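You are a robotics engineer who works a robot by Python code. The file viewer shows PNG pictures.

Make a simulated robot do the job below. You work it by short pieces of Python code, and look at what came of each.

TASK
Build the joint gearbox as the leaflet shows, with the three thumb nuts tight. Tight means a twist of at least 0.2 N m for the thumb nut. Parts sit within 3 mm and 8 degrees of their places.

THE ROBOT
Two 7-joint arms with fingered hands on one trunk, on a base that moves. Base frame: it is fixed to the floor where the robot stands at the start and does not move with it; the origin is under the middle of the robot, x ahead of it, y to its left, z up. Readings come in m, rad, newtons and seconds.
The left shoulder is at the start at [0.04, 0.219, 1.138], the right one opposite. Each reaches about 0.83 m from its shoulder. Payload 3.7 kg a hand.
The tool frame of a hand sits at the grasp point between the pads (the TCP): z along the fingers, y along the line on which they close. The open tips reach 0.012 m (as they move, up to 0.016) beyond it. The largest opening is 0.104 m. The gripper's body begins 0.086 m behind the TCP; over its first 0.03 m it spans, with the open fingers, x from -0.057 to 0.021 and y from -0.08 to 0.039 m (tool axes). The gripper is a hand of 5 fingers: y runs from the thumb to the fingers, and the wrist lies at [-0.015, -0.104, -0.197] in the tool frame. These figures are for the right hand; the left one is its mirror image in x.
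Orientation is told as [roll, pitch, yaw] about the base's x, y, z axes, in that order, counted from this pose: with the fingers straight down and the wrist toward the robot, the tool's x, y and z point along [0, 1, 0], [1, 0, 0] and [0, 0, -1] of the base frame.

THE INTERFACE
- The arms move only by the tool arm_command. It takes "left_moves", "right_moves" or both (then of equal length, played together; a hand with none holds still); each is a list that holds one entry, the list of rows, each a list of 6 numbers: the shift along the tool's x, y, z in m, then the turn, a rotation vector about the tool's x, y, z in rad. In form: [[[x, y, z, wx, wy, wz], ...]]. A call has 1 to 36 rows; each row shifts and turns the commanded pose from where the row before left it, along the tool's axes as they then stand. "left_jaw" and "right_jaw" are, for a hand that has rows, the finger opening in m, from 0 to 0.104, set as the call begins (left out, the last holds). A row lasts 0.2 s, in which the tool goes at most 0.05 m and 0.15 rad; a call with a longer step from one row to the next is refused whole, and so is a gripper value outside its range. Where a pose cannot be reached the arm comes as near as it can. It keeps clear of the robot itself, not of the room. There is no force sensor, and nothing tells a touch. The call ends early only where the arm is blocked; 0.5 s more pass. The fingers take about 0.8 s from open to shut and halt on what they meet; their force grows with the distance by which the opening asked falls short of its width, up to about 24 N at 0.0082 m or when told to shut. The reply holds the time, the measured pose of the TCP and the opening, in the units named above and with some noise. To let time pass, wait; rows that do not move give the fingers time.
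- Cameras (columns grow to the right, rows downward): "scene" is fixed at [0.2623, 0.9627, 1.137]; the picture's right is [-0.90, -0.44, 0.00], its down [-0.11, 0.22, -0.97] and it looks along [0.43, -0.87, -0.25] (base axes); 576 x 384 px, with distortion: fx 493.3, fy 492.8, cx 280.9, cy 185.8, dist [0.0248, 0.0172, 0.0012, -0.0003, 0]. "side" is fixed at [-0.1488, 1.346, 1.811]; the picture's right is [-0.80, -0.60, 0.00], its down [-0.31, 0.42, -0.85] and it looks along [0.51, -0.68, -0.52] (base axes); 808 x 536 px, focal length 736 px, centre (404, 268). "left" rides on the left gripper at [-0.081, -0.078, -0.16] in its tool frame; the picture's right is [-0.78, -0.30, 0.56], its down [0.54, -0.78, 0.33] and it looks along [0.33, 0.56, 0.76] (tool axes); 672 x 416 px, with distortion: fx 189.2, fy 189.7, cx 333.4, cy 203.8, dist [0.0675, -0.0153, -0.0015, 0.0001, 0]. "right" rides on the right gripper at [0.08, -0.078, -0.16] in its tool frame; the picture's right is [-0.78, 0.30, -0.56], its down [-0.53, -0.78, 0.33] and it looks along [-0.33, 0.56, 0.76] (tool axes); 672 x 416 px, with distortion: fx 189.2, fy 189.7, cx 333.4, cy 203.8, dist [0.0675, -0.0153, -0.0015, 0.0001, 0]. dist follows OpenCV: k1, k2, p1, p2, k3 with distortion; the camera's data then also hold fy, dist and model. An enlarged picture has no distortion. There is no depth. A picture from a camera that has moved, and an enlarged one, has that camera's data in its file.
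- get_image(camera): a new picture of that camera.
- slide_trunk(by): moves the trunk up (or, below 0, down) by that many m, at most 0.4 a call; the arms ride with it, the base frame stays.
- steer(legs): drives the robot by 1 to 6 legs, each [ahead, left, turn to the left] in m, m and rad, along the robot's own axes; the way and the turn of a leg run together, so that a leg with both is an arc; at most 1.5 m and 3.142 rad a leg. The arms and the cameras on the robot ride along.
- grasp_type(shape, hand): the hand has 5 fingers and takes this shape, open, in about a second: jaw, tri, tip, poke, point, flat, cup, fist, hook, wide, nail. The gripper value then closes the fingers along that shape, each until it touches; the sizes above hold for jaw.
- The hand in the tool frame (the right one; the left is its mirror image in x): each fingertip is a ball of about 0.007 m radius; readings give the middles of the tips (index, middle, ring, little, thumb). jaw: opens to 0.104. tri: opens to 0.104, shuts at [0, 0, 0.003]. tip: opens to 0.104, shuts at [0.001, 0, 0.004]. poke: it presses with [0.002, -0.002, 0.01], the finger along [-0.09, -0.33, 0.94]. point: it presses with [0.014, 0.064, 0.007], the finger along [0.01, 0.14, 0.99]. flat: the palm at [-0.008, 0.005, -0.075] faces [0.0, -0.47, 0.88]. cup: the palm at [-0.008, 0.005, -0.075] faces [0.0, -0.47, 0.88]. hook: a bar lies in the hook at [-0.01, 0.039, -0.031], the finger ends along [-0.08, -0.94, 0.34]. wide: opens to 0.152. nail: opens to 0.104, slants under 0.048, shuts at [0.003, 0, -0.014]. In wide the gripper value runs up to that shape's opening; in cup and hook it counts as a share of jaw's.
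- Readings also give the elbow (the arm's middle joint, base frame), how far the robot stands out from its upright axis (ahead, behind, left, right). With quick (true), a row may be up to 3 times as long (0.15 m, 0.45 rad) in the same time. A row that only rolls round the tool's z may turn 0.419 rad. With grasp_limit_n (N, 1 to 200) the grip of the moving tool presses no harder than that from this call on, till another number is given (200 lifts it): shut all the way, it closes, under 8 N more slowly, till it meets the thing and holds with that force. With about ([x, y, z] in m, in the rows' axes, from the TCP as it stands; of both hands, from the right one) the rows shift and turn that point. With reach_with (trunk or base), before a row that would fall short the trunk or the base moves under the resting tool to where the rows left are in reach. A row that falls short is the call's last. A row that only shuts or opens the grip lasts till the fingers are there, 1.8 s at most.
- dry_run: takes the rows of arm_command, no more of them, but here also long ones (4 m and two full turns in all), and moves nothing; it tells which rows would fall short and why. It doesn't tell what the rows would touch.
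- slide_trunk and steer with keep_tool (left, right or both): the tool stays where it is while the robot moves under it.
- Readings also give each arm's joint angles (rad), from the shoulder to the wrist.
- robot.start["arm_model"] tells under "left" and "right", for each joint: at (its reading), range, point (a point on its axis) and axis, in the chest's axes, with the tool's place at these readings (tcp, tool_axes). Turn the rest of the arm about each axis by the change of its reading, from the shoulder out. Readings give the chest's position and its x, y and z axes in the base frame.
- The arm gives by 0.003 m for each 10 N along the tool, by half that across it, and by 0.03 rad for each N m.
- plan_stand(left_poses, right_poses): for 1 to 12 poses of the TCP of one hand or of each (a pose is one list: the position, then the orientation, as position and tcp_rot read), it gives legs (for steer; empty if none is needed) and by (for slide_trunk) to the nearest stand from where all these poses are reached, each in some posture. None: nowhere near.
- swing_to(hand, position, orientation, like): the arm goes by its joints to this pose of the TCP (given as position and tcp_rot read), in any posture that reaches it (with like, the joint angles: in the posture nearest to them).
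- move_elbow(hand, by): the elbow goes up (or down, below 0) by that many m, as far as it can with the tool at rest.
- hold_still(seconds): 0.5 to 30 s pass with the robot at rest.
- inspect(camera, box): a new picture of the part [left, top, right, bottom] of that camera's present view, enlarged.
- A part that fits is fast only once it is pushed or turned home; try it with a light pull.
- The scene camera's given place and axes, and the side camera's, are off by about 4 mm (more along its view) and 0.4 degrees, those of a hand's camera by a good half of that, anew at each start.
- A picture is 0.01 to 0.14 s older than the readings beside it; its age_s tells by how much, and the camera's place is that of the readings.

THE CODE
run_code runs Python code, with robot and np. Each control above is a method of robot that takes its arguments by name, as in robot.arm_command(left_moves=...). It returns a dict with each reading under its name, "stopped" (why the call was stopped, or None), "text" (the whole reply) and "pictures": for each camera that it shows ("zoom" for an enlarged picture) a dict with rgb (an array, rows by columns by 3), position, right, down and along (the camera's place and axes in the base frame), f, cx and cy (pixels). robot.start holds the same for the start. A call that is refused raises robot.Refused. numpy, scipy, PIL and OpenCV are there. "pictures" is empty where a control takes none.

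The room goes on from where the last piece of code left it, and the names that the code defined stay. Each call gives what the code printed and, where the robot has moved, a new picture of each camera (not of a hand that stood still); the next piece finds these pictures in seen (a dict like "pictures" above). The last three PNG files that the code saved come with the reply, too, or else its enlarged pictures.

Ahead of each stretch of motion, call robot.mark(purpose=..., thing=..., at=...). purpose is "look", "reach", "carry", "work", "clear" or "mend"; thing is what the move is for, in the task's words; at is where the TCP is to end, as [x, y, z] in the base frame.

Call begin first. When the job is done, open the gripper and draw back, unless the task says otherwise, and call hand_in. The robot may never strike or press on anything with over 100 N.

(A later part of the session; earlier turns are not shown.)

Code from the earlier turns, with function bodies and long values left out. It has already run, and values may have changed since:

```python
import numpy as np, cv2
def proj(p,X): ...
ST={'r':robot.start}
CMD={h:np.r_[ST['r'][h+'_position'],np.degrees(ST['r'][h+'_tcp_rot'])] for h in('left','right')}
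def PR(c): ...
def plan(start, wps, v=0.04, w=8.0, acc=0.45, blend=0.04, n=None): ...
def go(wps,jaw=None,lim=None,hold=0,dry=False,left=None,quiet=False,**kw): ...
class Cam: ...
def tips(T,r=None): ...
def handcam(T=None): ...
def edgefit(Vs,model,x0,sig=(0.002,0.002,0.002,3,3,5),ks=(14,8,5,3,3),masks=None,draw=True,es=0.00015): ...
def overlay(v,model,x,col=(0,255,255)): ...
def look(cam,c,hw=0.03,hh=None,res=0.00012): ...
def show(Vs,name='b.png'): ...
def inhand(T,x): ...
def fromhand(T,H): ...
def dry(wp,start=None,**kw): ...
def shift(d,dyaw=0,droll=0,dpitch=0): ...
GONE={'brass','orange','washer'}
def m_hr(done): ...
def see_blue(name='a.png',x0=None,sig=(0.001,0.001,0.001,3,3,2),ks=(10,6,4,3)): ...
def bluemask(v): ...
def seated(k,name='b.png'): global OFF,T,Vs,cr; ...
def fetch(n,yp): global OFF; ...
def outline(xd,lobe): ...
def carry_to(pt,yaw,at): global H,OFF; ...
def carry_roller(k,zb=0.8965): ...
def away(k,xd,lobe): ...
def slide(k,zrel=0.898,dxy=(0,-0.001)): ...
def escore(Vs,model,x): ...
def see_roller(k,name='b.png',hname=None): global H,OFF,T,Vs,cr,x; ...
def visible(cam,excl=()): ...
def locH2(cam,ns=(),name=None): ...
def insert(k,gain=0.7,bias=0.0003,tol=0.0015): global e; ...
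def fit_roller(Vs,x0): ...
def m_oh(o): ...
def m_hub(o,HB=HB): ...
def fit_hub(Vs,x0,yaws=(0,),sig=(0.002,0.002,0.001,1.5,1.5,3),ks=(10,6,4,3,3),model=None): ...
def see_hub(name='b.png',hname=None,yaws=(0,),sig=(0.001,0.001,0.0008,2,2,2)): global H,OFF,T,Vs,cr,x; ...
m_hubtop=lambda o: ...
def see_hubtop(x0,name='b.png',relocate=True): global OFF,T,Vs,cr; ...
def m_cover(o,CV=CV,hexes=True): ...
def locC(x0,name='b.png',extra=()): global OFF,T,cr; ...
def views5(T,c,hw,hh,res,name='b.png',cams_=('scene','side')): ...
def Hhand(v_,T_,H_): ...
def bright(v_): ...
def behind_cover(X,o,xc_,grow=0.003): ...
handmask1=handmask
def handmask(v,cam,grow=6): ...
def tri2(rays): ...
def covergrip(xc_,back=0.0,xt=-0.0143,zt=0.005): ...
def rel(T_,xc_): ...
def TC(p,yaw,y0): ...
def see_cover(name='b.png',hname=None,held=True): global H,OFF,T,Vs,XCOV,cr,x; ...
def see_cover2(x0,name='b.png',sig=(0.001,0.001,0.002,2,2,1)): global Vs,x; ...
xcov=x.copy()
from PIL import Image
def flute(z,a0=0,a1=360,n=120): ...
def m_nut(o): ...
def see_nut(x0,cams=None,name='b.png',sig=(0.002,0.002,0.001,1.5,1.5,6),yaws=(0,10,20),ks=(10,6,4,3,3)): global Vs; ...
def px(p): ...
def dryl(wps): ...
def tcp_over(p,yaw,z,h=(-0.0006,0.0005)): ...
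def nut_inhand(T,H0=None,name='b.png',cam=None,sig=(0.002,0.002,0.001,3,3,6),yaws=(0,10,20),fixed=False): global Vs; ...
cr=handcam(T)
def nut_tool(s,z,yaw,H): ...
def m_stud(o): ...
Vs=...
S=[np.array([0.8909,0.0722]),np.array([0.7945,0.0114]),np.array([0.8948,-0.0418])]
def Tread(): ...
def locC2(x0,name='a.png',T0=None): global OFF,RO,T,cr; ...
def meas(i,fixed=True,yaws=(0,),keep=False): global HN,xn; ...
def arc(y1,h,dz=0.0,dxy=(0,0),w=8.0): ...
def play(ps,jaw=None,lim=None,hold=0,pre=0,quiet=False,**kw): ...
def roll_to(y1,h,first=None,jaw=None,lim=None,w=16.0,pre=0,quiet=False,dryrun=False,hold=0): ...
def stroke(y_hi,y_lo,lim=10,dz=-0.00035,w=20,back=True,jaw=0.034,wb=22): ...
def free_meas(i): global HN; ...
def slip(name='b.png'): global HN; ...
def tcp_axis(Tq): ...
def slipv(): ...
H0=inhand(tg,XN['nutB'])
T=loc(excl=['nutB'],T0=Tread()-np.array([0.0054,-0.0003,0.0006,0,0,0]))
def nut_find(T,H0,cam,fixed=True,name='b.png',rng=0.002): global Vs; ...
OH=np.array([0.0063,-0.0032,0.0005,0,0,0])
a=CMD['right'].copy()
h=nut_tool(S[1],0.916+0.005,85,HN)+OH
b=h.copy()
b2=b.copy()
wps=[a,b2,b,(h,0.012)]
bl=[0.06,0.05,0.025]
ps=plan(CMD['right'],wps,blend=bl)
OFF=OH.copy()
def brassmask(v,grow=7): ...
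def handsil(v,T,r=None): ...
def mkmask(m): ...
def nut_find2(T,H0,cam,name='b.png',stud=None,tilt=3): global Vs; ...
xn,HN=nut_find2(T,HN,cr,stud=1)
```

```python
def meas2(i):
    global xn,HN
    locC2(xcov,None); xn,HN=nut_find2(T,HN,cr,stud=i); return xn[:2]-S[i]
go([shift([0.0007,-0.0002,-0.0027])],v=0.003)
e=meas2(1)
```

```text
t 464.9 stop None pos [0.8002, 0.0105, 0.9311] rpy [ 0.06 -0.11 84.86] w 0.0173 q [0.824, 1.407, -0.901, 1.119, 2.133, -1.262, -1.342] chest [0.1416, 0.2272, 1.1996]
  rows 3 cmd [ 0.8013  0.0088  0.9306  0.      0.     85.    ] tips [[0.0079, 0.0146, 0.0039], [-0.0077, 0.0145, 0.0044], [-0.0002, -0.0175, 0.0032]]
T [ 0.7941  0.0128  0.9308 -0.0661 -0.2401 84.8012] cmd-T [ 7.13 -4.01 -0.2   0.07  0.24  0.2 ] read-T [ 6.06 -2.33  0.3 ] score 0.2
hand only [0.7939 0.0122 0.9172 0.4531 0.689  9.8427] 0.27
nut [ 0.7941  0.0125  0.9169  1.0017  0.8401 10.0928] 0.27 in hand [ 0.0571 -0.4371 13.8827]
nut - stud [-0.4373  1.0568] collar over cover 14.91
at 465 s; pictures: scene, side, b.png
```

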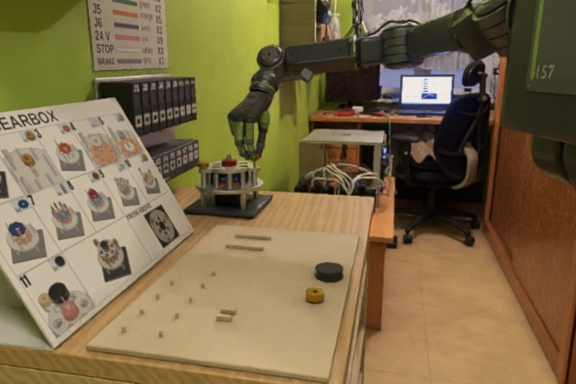

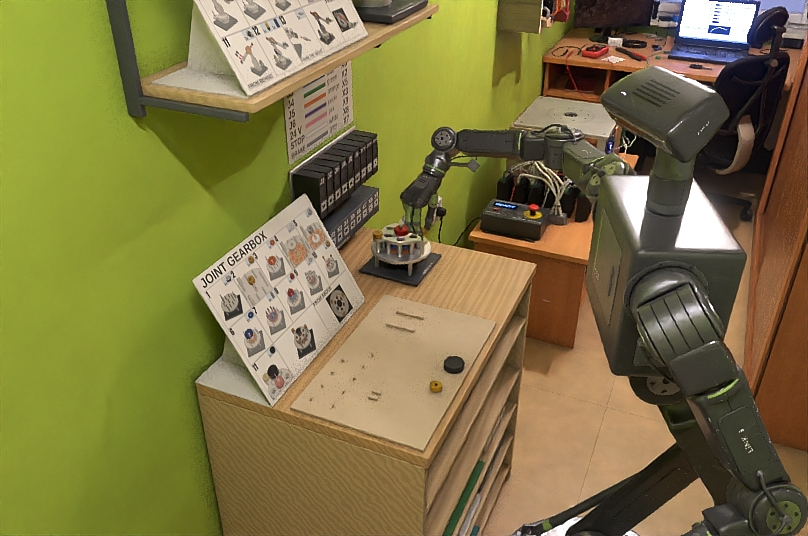

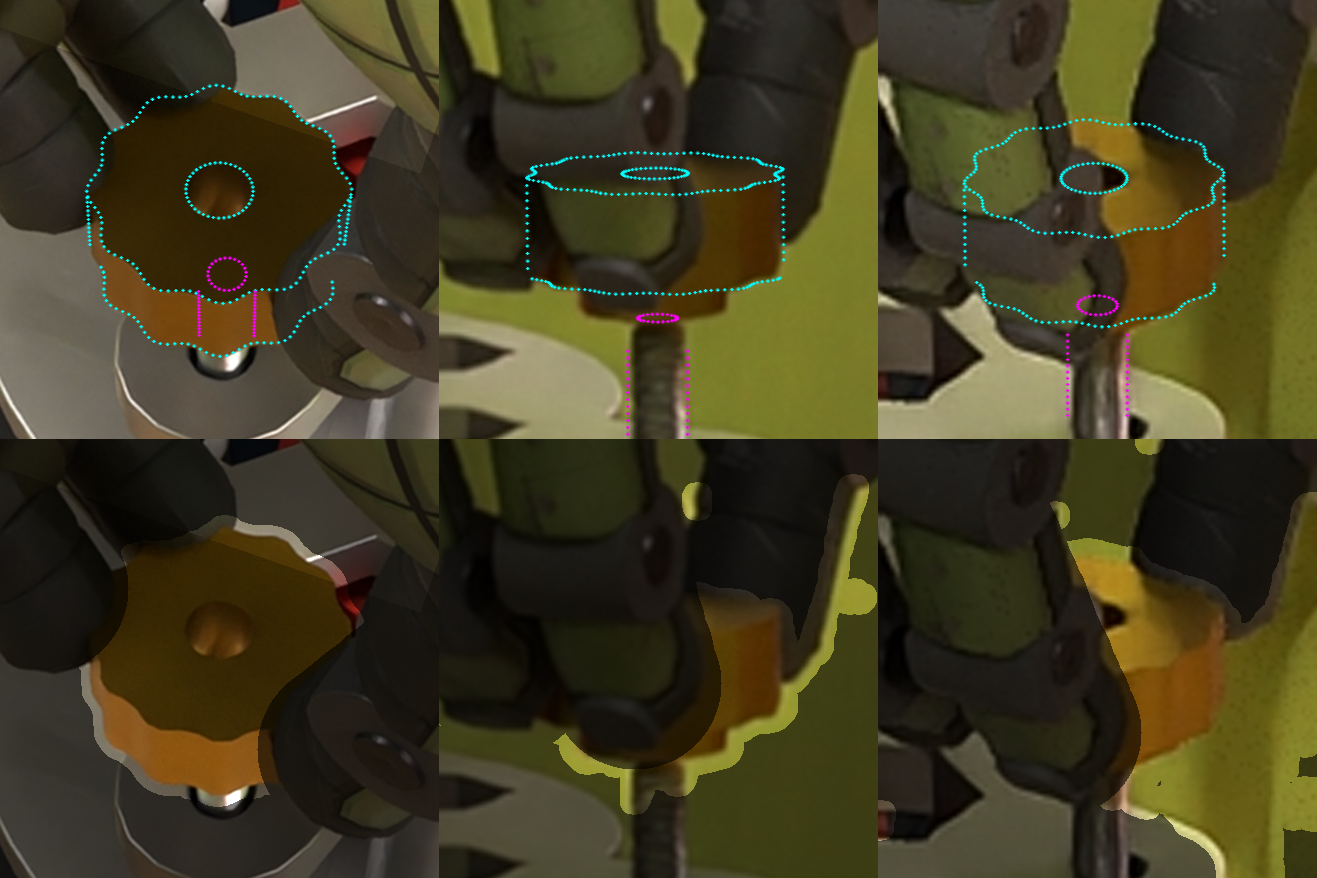

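```python
S[1]=np.array([0.7944,0.0118])
a=shift([0.0001,-0.0004,-0.0004]); b=a.copy(); b[2]-=0.0033
go([(a,0.001),(b,0.002)],v=0.002,blend=0.0003)
e=meas2(1)
```

```text
t 466.0 stop None pos [0.7999, 0.0091, 0.9258] rpy [-0.06 -0.11 84.86] w 0.0174 q [0.815, 1.407, -0.902, 1.115, 2.138, -1.255, -1.351] chest [0.1417, 0.2272, 1.1996]
  rows 4 cmd [ 0.8014  0.0084  0.9269  0.      0.     85.    ] tips [[0.0079, 0.0146, 0.0039], [-0.0077, 0.0145, 0.0044], [-0.0002, -0.0175, 0.0032]]
T [ 0.7939  0.0115  0.9274 -0.1064 -0.2432 84.7719] cmd-T [ 7.46 -3.05 -0.47  0.11  0.24  0.23] read-T [ 5.99 -2.37 -1.57] score 0.2
hand only [ 0.7939  0.011   0.9136  0.3244 -0.1097  9.2041] 0.29
nut [ 0.7941  0.0112  0.9133  0.4498 -0.1172  9.4336] 0.29 in hand [-0.1435 -0.349  14.0154]
nut - stud [-0.3448 -0.6349] collar over cover 11.35
at 466 s; pictures: scene, right, side, b.png
```

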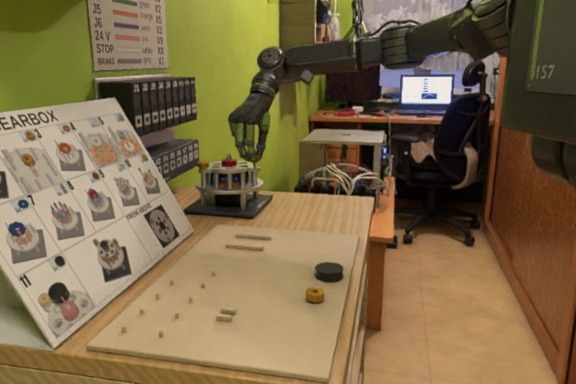

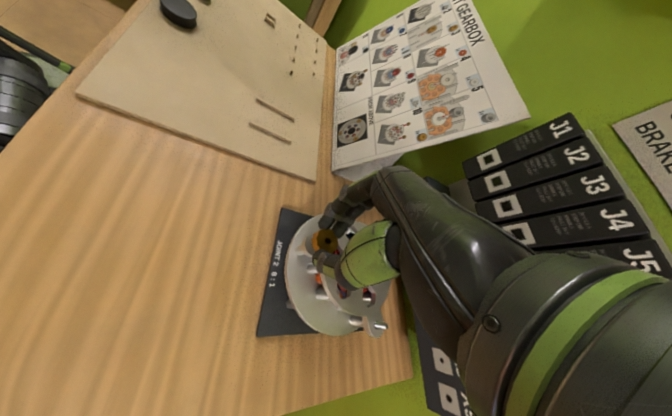

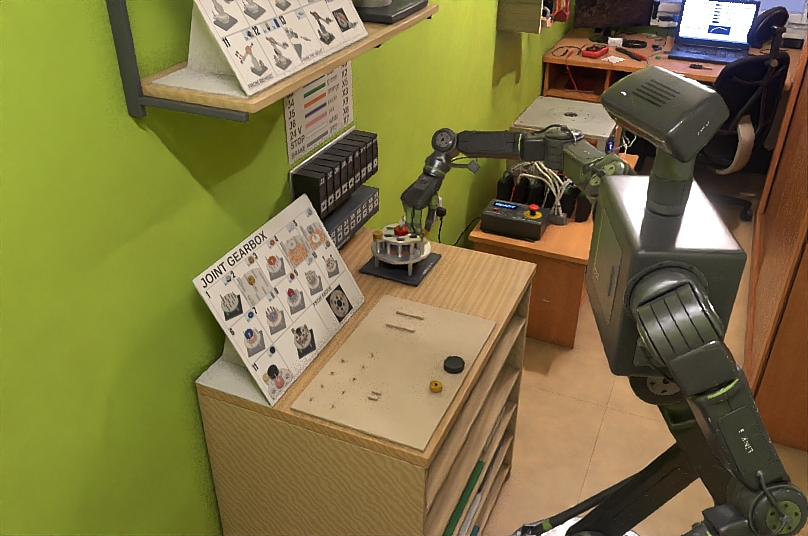

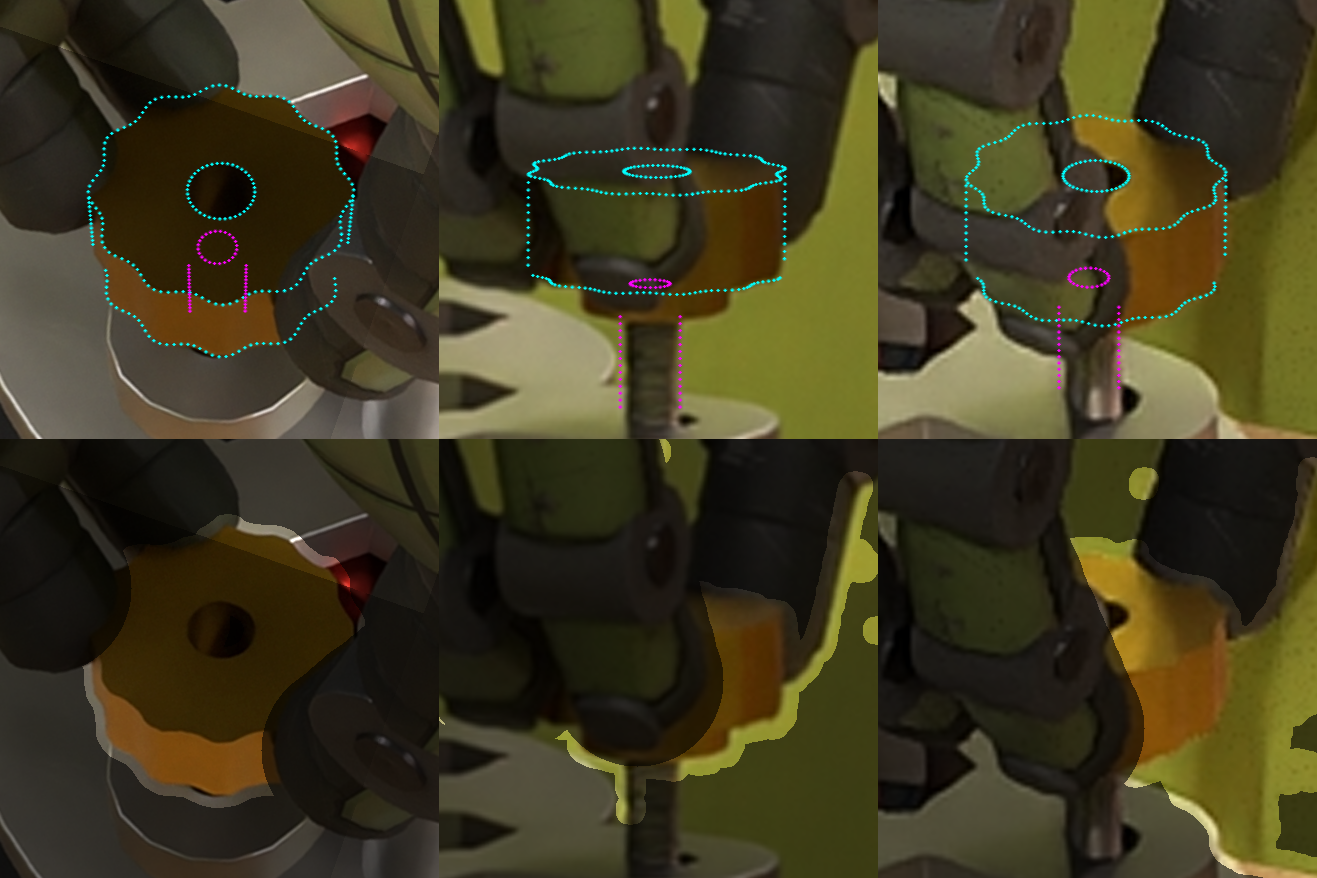

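```python
go([shift([0.0001,0.0002,-0.0091])],v=0.004)
robot.mark(purpose='work',thing='thumb nut',at=[S[1][0],S[1][1],0.915])
hN=(-0.0003,-0.0002)
e=meas2(1)
print(roll_to(-120,hN,w=16,dryrun=True))
```

```text
t 466.9 stop None pos [0.7999, 0.01, 0.9192] rpy [-0.06 -0.23 84.86] w 0.0177 q [0.801, 1.398, -0.904, 1.105, 2.145, -1.243, -1.365] chest [0.1414, 0.2274, 1.1997]
  rows 4 cmd [ 0.8015  0.0086  0.9178  0.      0.     85.    ] tips [[0.0082, 0.016, 0.0041], [-0.0077, 0.0145, 0.0044], [-0.0002, -0.0175, 0.0032]]
T [ 0.7941  0.0121  0.9196 -0.1359 -0.2558 84.7499] cmd-T [ 7.34 -3.44 -1.79  0.14  0.26  0.25] read-T [ 5.77 -2.07 -0.39] score 0.17
hand only [ 0.7941  0.0117  0.9059 -0.0504 -0.3458  9.2721] 0.29
nut [ 0.794   0.0119  0.906   0.7475 -0.2203  9.8002] 0.29 in hand [ 0.1048 -0.275  13.6241]
nut - stud [-0.3572  0.0609] collar over cover 3.97
every row is in reach
at 467 s; pictures: scene, right, side, b.png
```

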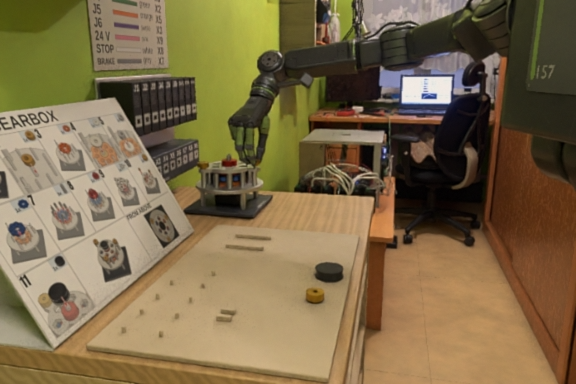

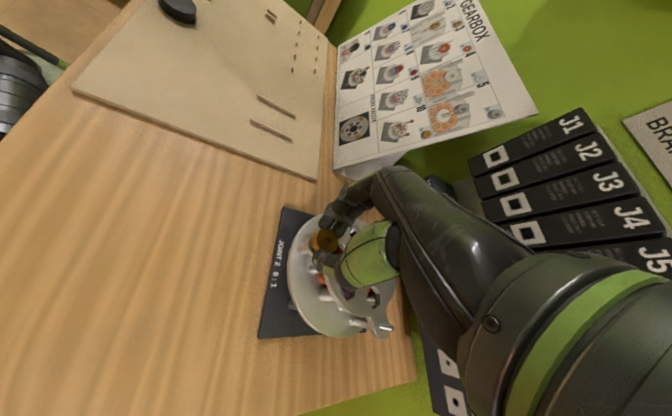

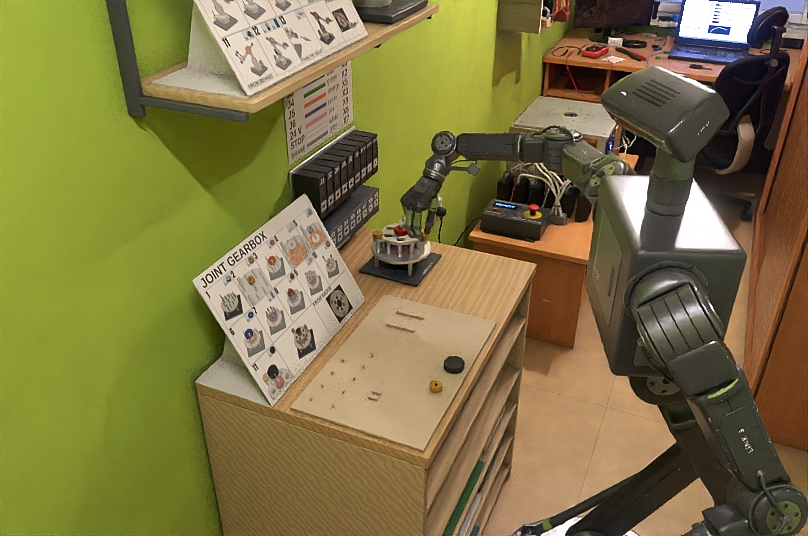

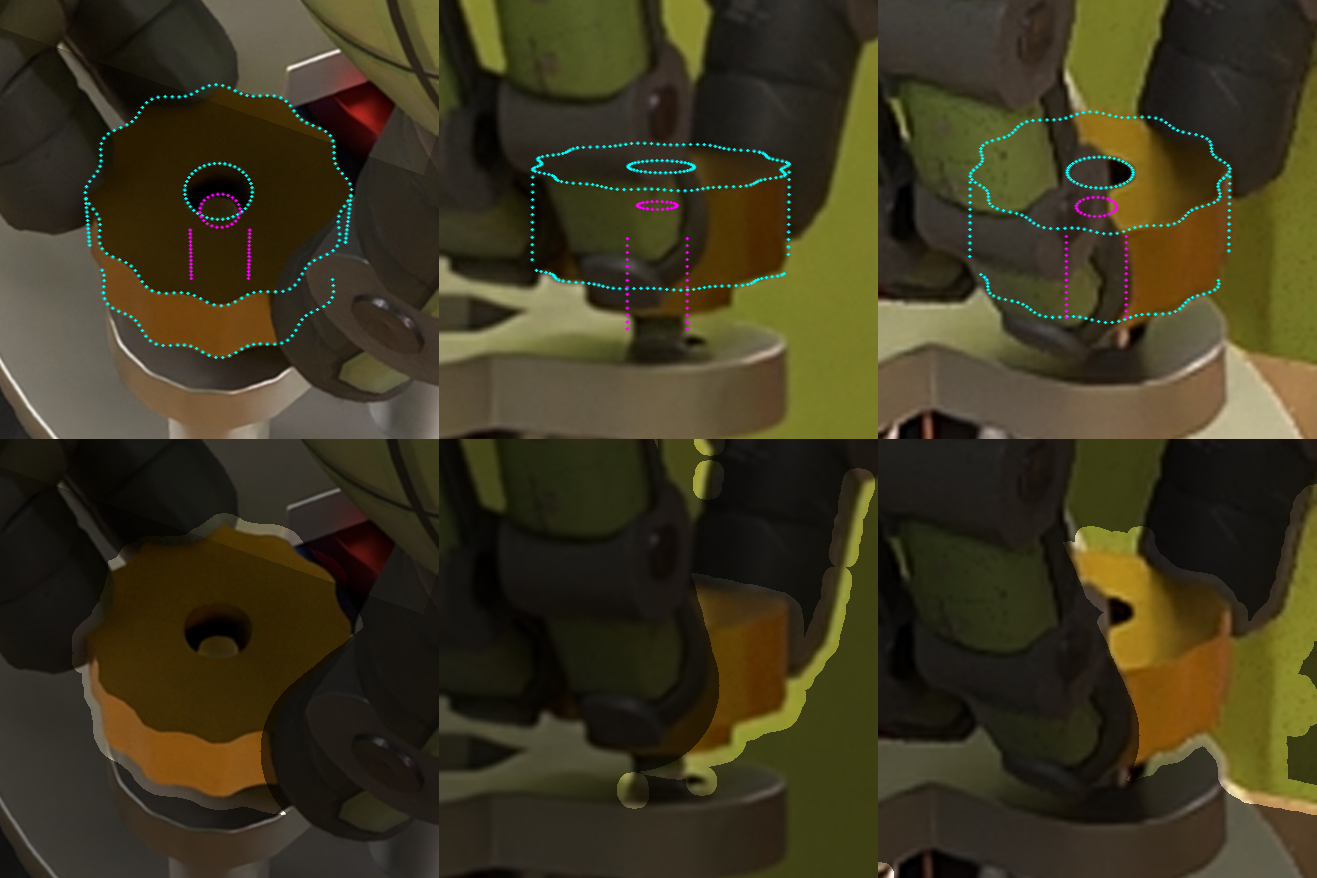

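```python
hN=(0.0,-0.0003)
roll_to(-120,hN,w=16)
show([slip()])
```

```text
t 470.3 stop None pos [0.8006, 0.011, 0.9187] rpy [   0.29    0.06 -120.26] w 0.0183 q [1.342, 1.019, -1.47, 1.044, 1.234, -2.014, 2.679] chest [0.1408, 0.2284, 1.1982]
  rows 14 cmd [   0.8013    0.0081    0.9178    0.        0.     -120.    ] tips [[0.0082, 0.016, 0.0041], [-0.0091, 0.0151, 0.0028], [-0.0002, -0.0175, 0.0032]]
   cmd yaw -120.0 read -120.26 nut in hand yaw 20.4 nut yaw mod30 20.4 pos [-0.  -0.7 13.4] sc 0.31 w 0.0183 [[0.0082, 0.016, 0.0041], [-0.0091, 0.0151, 0.0028], [-0.0002, -0.0175, 0.0032]]
at 470 s; pictures: scene, right, side, b.png
```

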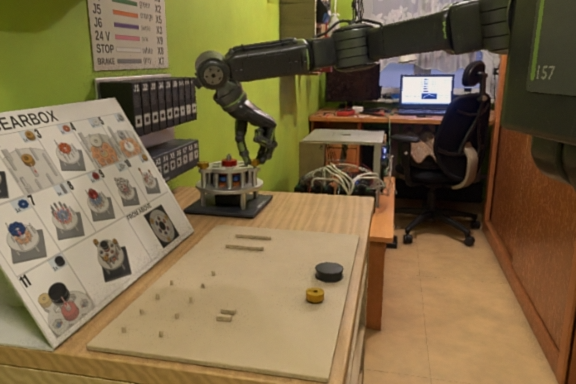

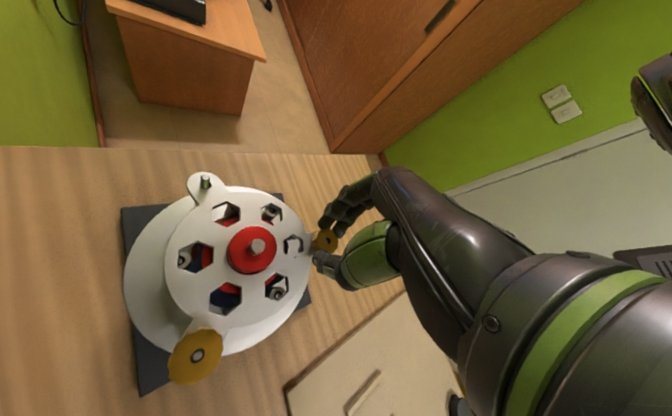

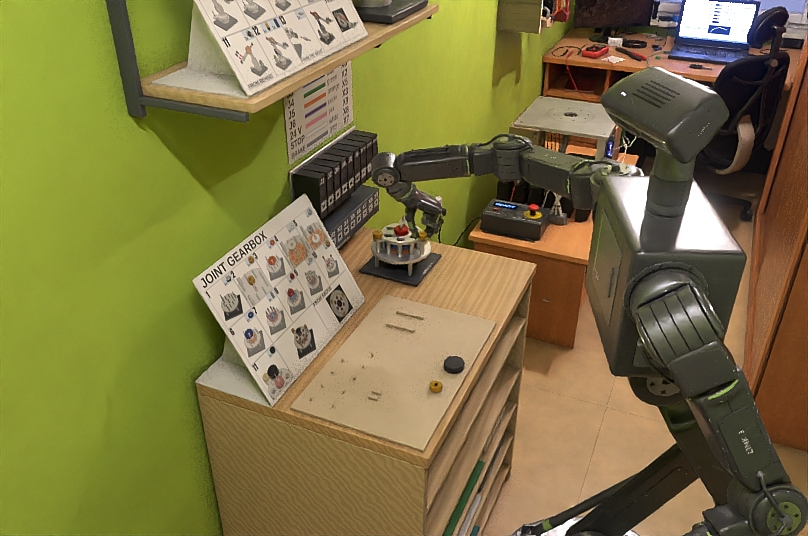

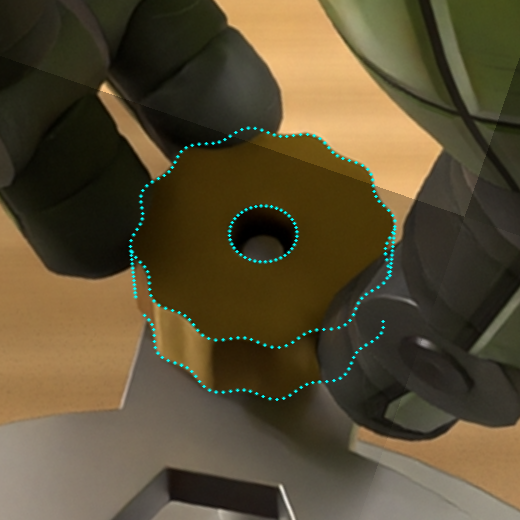

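```python
hN=(-0.0006,-0.0003)
def free_meas2(i):
    global HN,xn
    x=xn.copy(); x[:2]=S[i]; locC2(xcov,None); HN=inhand(T,x); xn,HN=nut_find2(T,HN,cr,stud=i,tilt=0.5)
print(roll_to(90,hN,first=[0,0,0],dryrun=True,w=22))
roll_to(90,hN,first=[0.0,0.0003,-0.0002],jaw=0.034,w=22)
xn[2]-=0.0005; free_meas2(1)
```

```text
every row is in reach
t 474.2 stop None pos [0.7991, 0.0108, 0.917] rpy [-0.06 -0.23 89.5 ] w 0.0344 q [1.251, 1.393, -1.48, 1.052, 2.302, -1.237, -1.508] chest [0.141, 0.2281, 1.1999]
  rows 12 cmd [ 0.8003  0.0092  0.9176  0.      0.     90.    ] tips [[0.0086, 0.0237, 0.004], [-0.008, 0.0232, 0.0025], [0.0004, -0.0247, 0.0027]]
T [ 0.7935  0.013   0.9176 -0.2439 -0.3478 89.4699] cmd-T [ 6.8  -3.82  0.01  0.24  0.35  0.53] read-T [ 5.57 -2.24 -0.59] score 0.18
hand only [ 0.794   0.0116  0.9056 -0.0457 -0.0545 20.0461] 0.42
nut [ 0.7941  0.0117  0.9054 -0.2343 -0.2018 19.8228] 0.42 in hand [-0.534  -1.4624 12.1549]
nut - stud [-0.2989 -0.1491] collar over cover 3.43
at 474 s; pictures: scene, right, side, b.png
```

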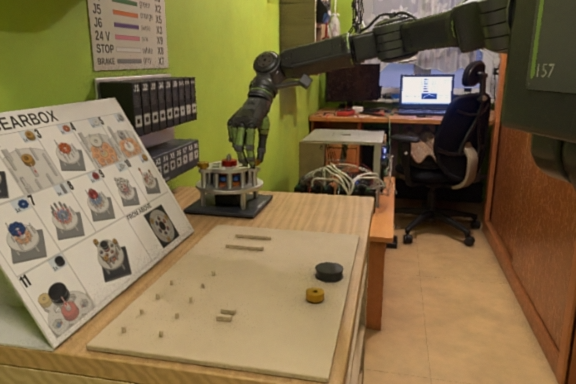

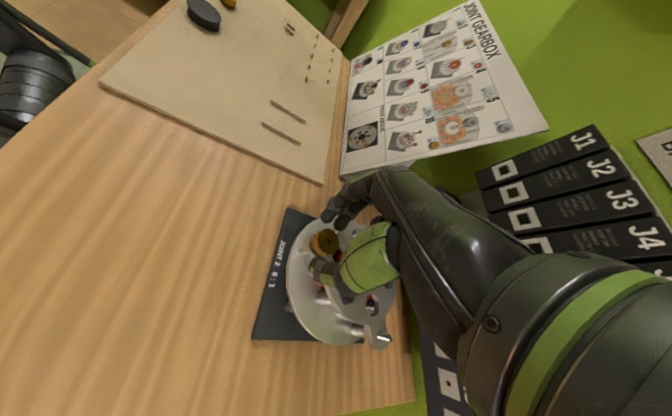

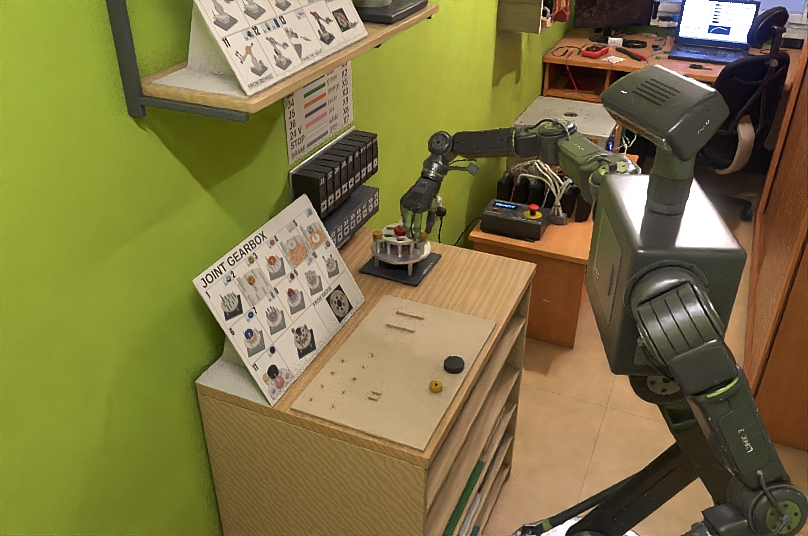

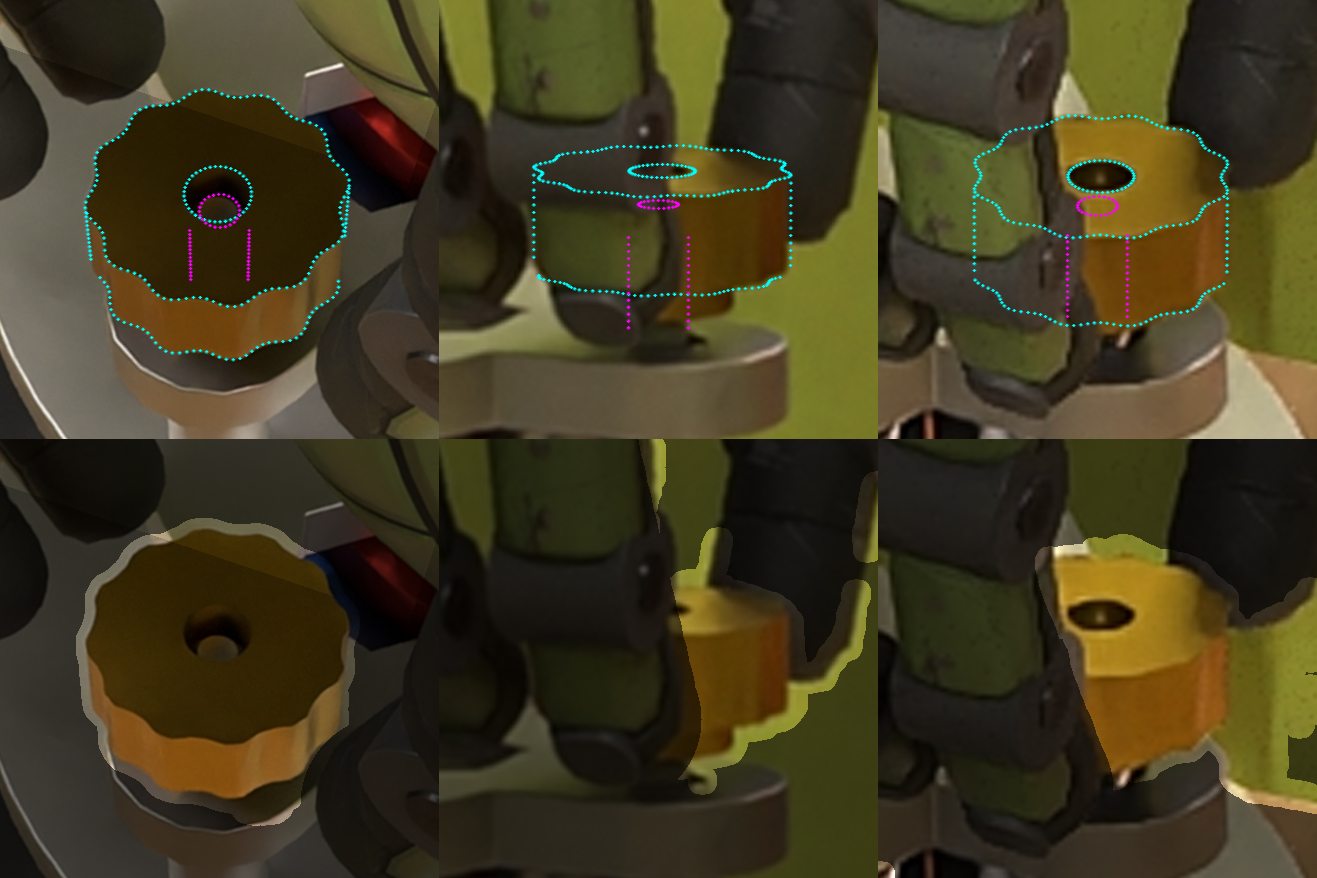

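```python
for k in range(6):
    r=stroke(90,-114,dz=-0.00045)
    print(r['right_joint angles'])
    if r['stopped']: break
    xn[2]-=0.00055
    if k in (2,4,5): free_meas2(1)
```

```text
t 478.2 end [0.799, 0.0107, 0.918] [   0.1    0.  -114.5] 0.0163 None
t 482.0 back [0.7993, 0.0106, 0.9152] [-0.1 -0.4 89.7] 0.0331 None
[1.206, 1.391, -1.436, 1.047, 2.3, -1.239, -1.515]
t 485.6 end [0.8001, 0.0093, 0.916] [   0.3   -0.2 -114.5] 0.0166 None
t 489.3 back [0.7997, 0.011, 0.9172] [ 0.  -0.3 89.9] 0.0347 None
[1.189, 1.384, -1.41, 1.038, 2.288, -1.248, -1.511]
t 493.6 end [0.8001, 0.0082, 0.9158] [   0.1    0.1 -114.4] 0.0165 None
t 497.8 back [0.7999, 0.0111, 0.9165] [-0.2 -0.3 89.6] 0.0345 None
[1.197, 1.386, -1.442, 1.045, 2.306, -1.223, -1.52]
T [ 0.7935  0.0133  0.9166 -0.3443 -0.3535 89.4534] cmd-T [ 6.79 -4.08 -0.34  0.34  0.35  0.55] read-T [ 6.36 -2.2  -0.09] score 0.18
hand only [ 0.7941  0.0116  0.9039 -0.0919 -0.0482 27.8085] 0.43
nut [ 0.7941  0.0116  0.9038 -0.2827 -0.0922 28.2072] 0.43 in hand [-0.5224 -1.7374 12.7881]
nut - stud [-0.2787 -0.1614] collar over cover 1.8
t 501.9 end [0.8015, 0.008, 0.9151] [   0.1   -0.1 -114.4] 0.017 None
t 505.7 back [0.799, 0.0117, 0.9153] [-0.4 -0.3 89.8] 0.0334 None
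[1.148, 1.384, -1.379, 1.042, 2.288, -1.234, -1.518]
t 509.8 end [0.8007, 0.008, 0.9157] [   0.2   -0.1 -114.9] 0.0147 None
t 513.6 back [0.7993, 0.0108, 0.9161] [-0.3 -0.2 89.7] 0.0349 None
[1.127, 1.386, -1.36, 1.047, 2.285, -1.23, -1.518]
T [ 0.7928  0.0131  0.9159 -0.3617 -0.3334 89.7256] cmd-T [ 7.57 -3.91 -0.57  0.36  0.33  0.27] read-T [ 6.54 -2.34  0.18] score 0.19
hand only [ 0.7941  0.0116  0.9028 -0.0644 -0.0709 18.6652] 0.43
nut [ 0.7941  0.0116  0.9026 -0.1782 -0.1058 18.1869] 0.43 in hand [-1.3128 -1.5889 13.2918]
nut - stud [-0.2551 -0.1805] collar over cover 0.63
t 517.8 end [0.8001, 0.0109, 0.9148] [   0.3    0.2 -114.6] 0.0185 None
t 521.6 back [0.8001, 0.0119, 0.9148] [-0.1 -0.5 89.6] 0.0356 None
[1.196, 1.382, -1.447, 1.037, 2.314, -1.22, -1.531]
T [ 0.7943  0.0142  0.9154 -0.3168 -0.4769 89.5221] cmd-T [ 6.04 -4.94 -0.52  0.32  0.48  0.48] read-T [ 5.81 -2.27 -0.62] score 0.18
hand only [ 0.7941  0.0117  0.9021 -0.0347 -0.059  22.9427] 0.43
nut [ 0.7942  0.0116  0.9021 -0.3768 -0.1256 21.7851] 0.43 in hand [ 0.1689 -2.6712 13.3335]
nut - stud [-0.2302 -0.1917] collar over cover 0.06
at 522 s; pictures: scene, side, b.png
```

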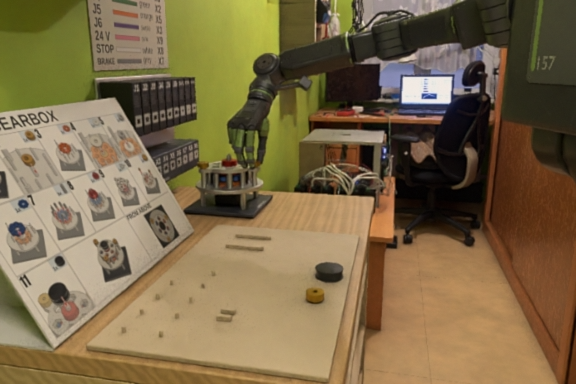

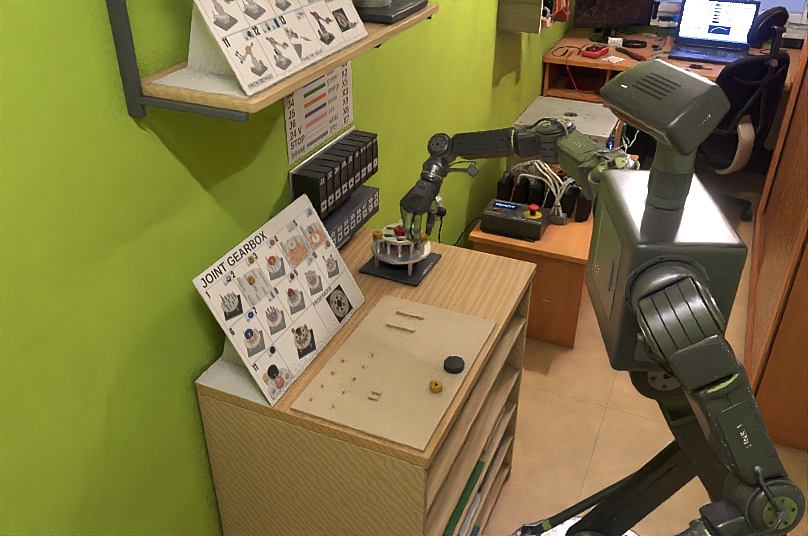

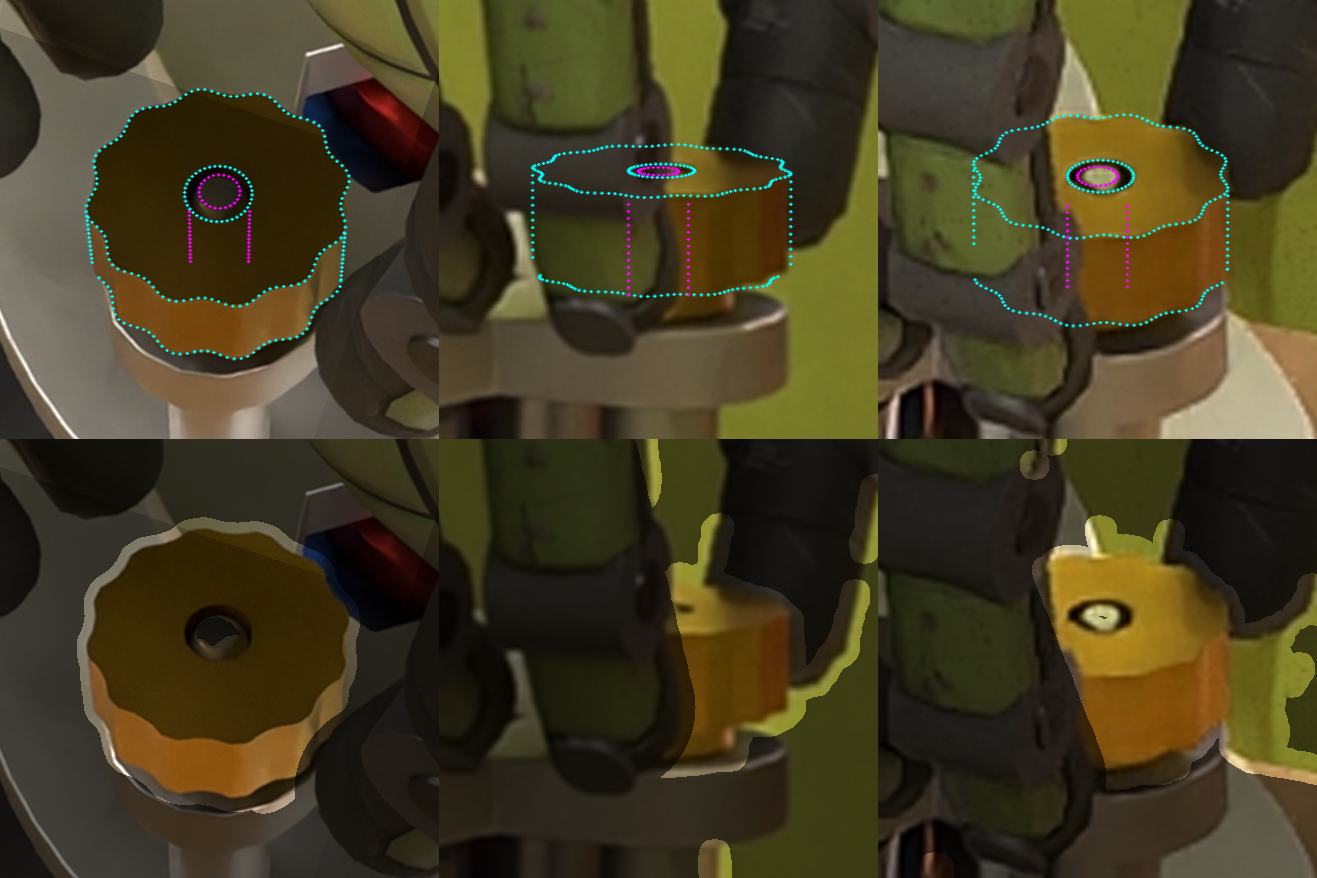

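```python
vs=[]
v,y0=slipv()
go([shift([0,-0.0004,-0.0006])],v=0.004,hold=1,jaw=0.0,lim=200,quiet=True) 
roll_to(-10,hN,w=12,quiet=True); v,y=slipv(); vs.append(v); y0=y
for yy in (-32,-52,-70):
    roll_to(yy,hN,w=9,quiet=True); v,y=slipv(); vs.append(v); print(ST['r']['right_position'],np.degrees(ST['r']['right_tcp_rot']))
    d=(y-y0+5)%30-5; y0=y
    if d>12: break
show(vs[-3:],'a.png')
```

```text
cmd yaw 90.0 read 89.61 nut in hand yaw 23.6 nut yaw mod30 23.6 pos [ 0.1 -2.5 13.5] sc 0.43 w 0.0356 [[0.0092, 0.0235, 0.0038], [-0.0087, 0.0247, 0.004], [0.0005, -0.0245, 0.0035]]
   cmd yaw -10.0 read -10.37 nut in hand yaw 18.4 nut yaw mod30 8.4 pos [-1.9 -1.3 13.3] sc 0.14 w 0.0159 [[0.009, 0.01, 0.0032], [-0.0092, 0.0137, 0.0041], [-0.002, -0.0174, 0.002]]
   cmd yaw -32.0 read -32.37 nut in hand yaw 10.0 nut yaw mod30 8.0 pos [-2.  -1.5 13. ] sc 0.27 w 0.0141 [[0.0098, 0.0108, 0.0024], [-0.0056, 0.0146, 0.0032], [-0.002, -0.0174, 0.002]]
[0.8018, 0.0111, 0.913] [  0.2292  -0.3438 -32.3721]
at 527 s; pictures: scene, right, side, a.png
```

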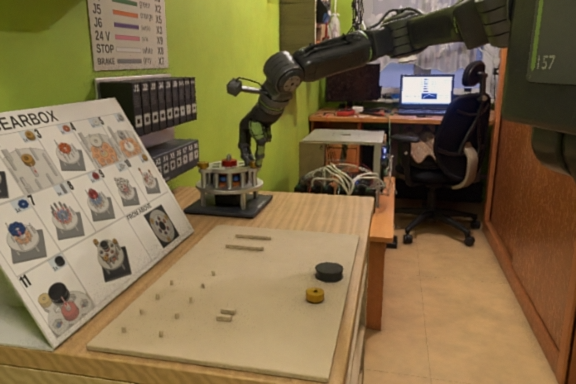

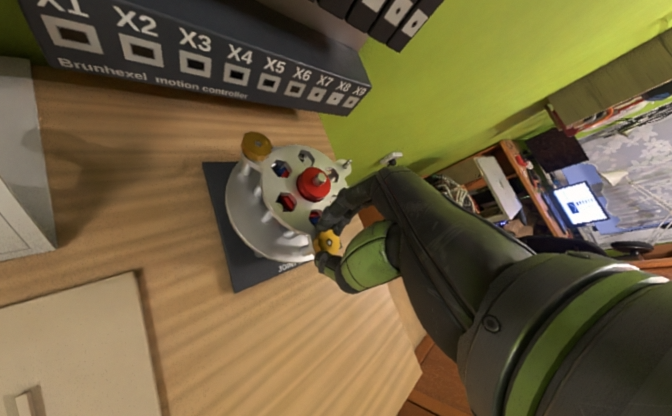

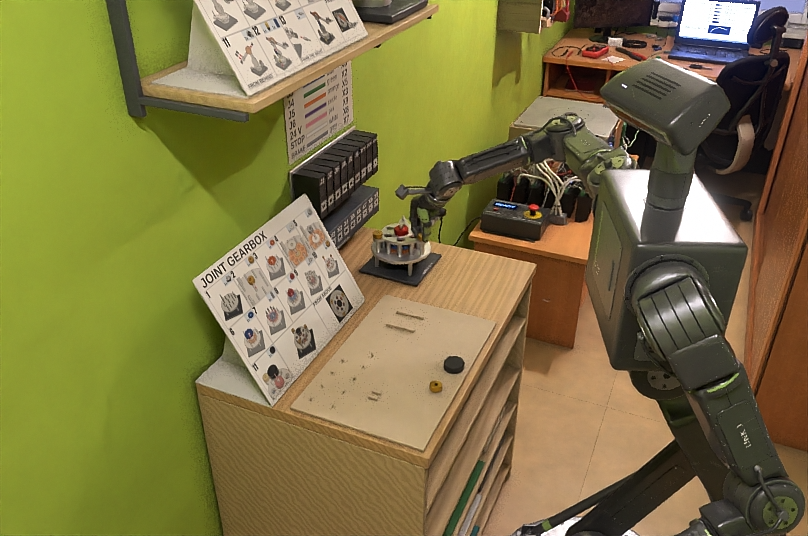

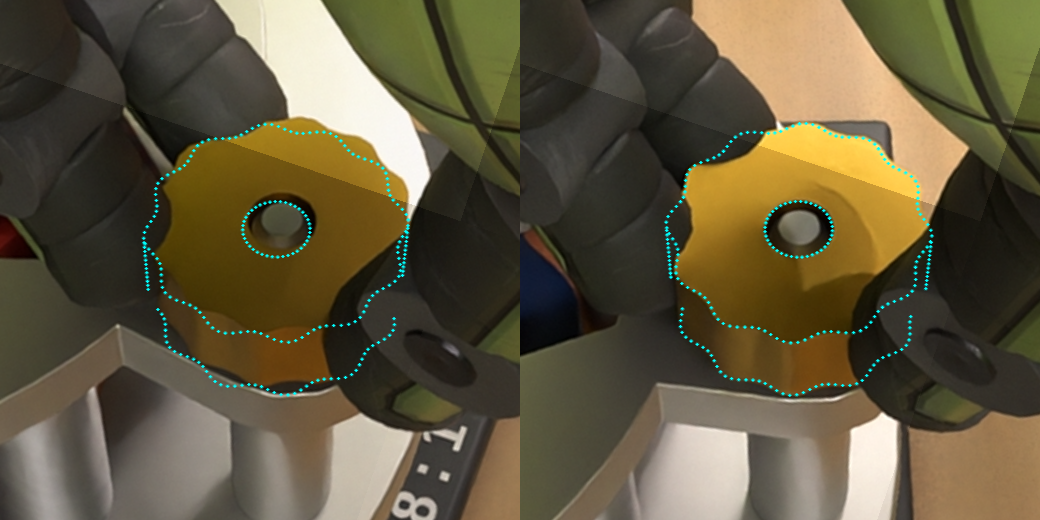

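```python
def slipv():
    Tq=CMD['right']-np.r_[OFF[:3],0,0,0]; cam=handcam(Tq); p,R=PR(Tq)
    x0=np.r_[p+R@np.array([-0.0015,-0.0007,HN[0][2]]),0,0,Tq[5]]; v=look(cam,x0[:3]+[0,0,0.009],0.022,res=0.0001); best=[]
    mk=[mkmask(brassmask(v,12)&(1-handsil(v,Tq)))]
    for dx,dy in [(0,0),(0.0012,0),(-0.0012,0),(0,0.0012),(0,-0.0012)]:
        for dw in (0,10,20):
            xx=edgefit([v],m_nut,x0+[dx,dy,0,0,0,dw],sig=(0.002,0.002,0.0005,0.5,0.5,6),ks=(12,6,3),masks=mk,draw=False); best.append((escore([v],m_nut,xx),xx))
    sc,xx=max(best,key=lambda t:t[0]); overlay(v,m_nut,xx); r=ST['r']; y=(xx[5]-Tq[5])%30
    print('   cmd yaw',round(Tq[5],1),'lag',round(np.degrees(r['right_tcp_rot'][2])-Tq[5],2),'nut in hand yaw',round(y,1),'nut yaw mod30',round(xx[5]%30,1),'pos',(inhand(Tq,xx)[0]*1000).round(1),'sc',round(sc,2),'w',r['right_gripper_width'],np.array(r['right_fingertips'])[[0,1,4]].tolist())
    return v,y
vs=[]; v,y0=slipv(); vs.append(v)
for yy in (-50,-66,-82):
    roll_to(yy,hN,w=8,quiet=True); v,y=slipv(); vs.append(v); print(ST['r']['right_position'],np.degrees(ST['r']['right_tcp_rot']))
    d=(y-y0+5)%30-5; y0=y
    if d>13: break
show(vs,'a.png')
```

```text
cmd yaw -32.0 lag -0.37 nut in hand yaw 9.4 nut yaw mod30 7.4 pos [-1.9 -1.7 12.8] sc 0.27 w 0.0141 [[0.0098, 0.0108, 0.0024], [-0.0056, 0.0146, 0.0032], [-0.002, -0.0174, 0.002]]
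   cmd yaw -50.0 lag -0.25 nut in hand yaw 10.1 nut yaw mod30 20.1 pos [-0.2 -0.5 13. ] sc 0.26 w 0.0141 [[0.0101, 0.0127, 0.0041], [-0.0123, 0.0113, 0.0026], [0.0015, -0.0169, 0.0017]]
[0.8005, 0.0104, 0.9139] [  0.      -0.2292 -50.2484]
   cmd yaw -66.0 lag -0.29 nut in hand yaw 18.0 nut yaw mod30 12.0 pos [-1.1 -0.5 12.9] sc 0.28 w 0.014 [[0.0098, 0.0124, 0.004], [-0.0096, 0.0124, 0.0033], [-0.0018, -0.0172, 0.0013]]
[0.8006, 0.0099, 0.9142] [  0.0573  -0.1719 -66.2912]
   cmd yaw -82.0 lag 0.01 nut in hand yaw 21.2 nut yaw mod30 29.2 pos [-2.1 -0.2 12.8] sc 0.27 w 0.0145 [[0.0097, 0.0116, 0.0043], [-0.0109, 0.012, 0.0031], [-0.0036, -0.0168, 0.0019]]
[0.8025, 0.0092, 0.9138] [  0.0573  -0.2865 -81.9903]
at 530 s; pictures: scene, right, side, a.png
```

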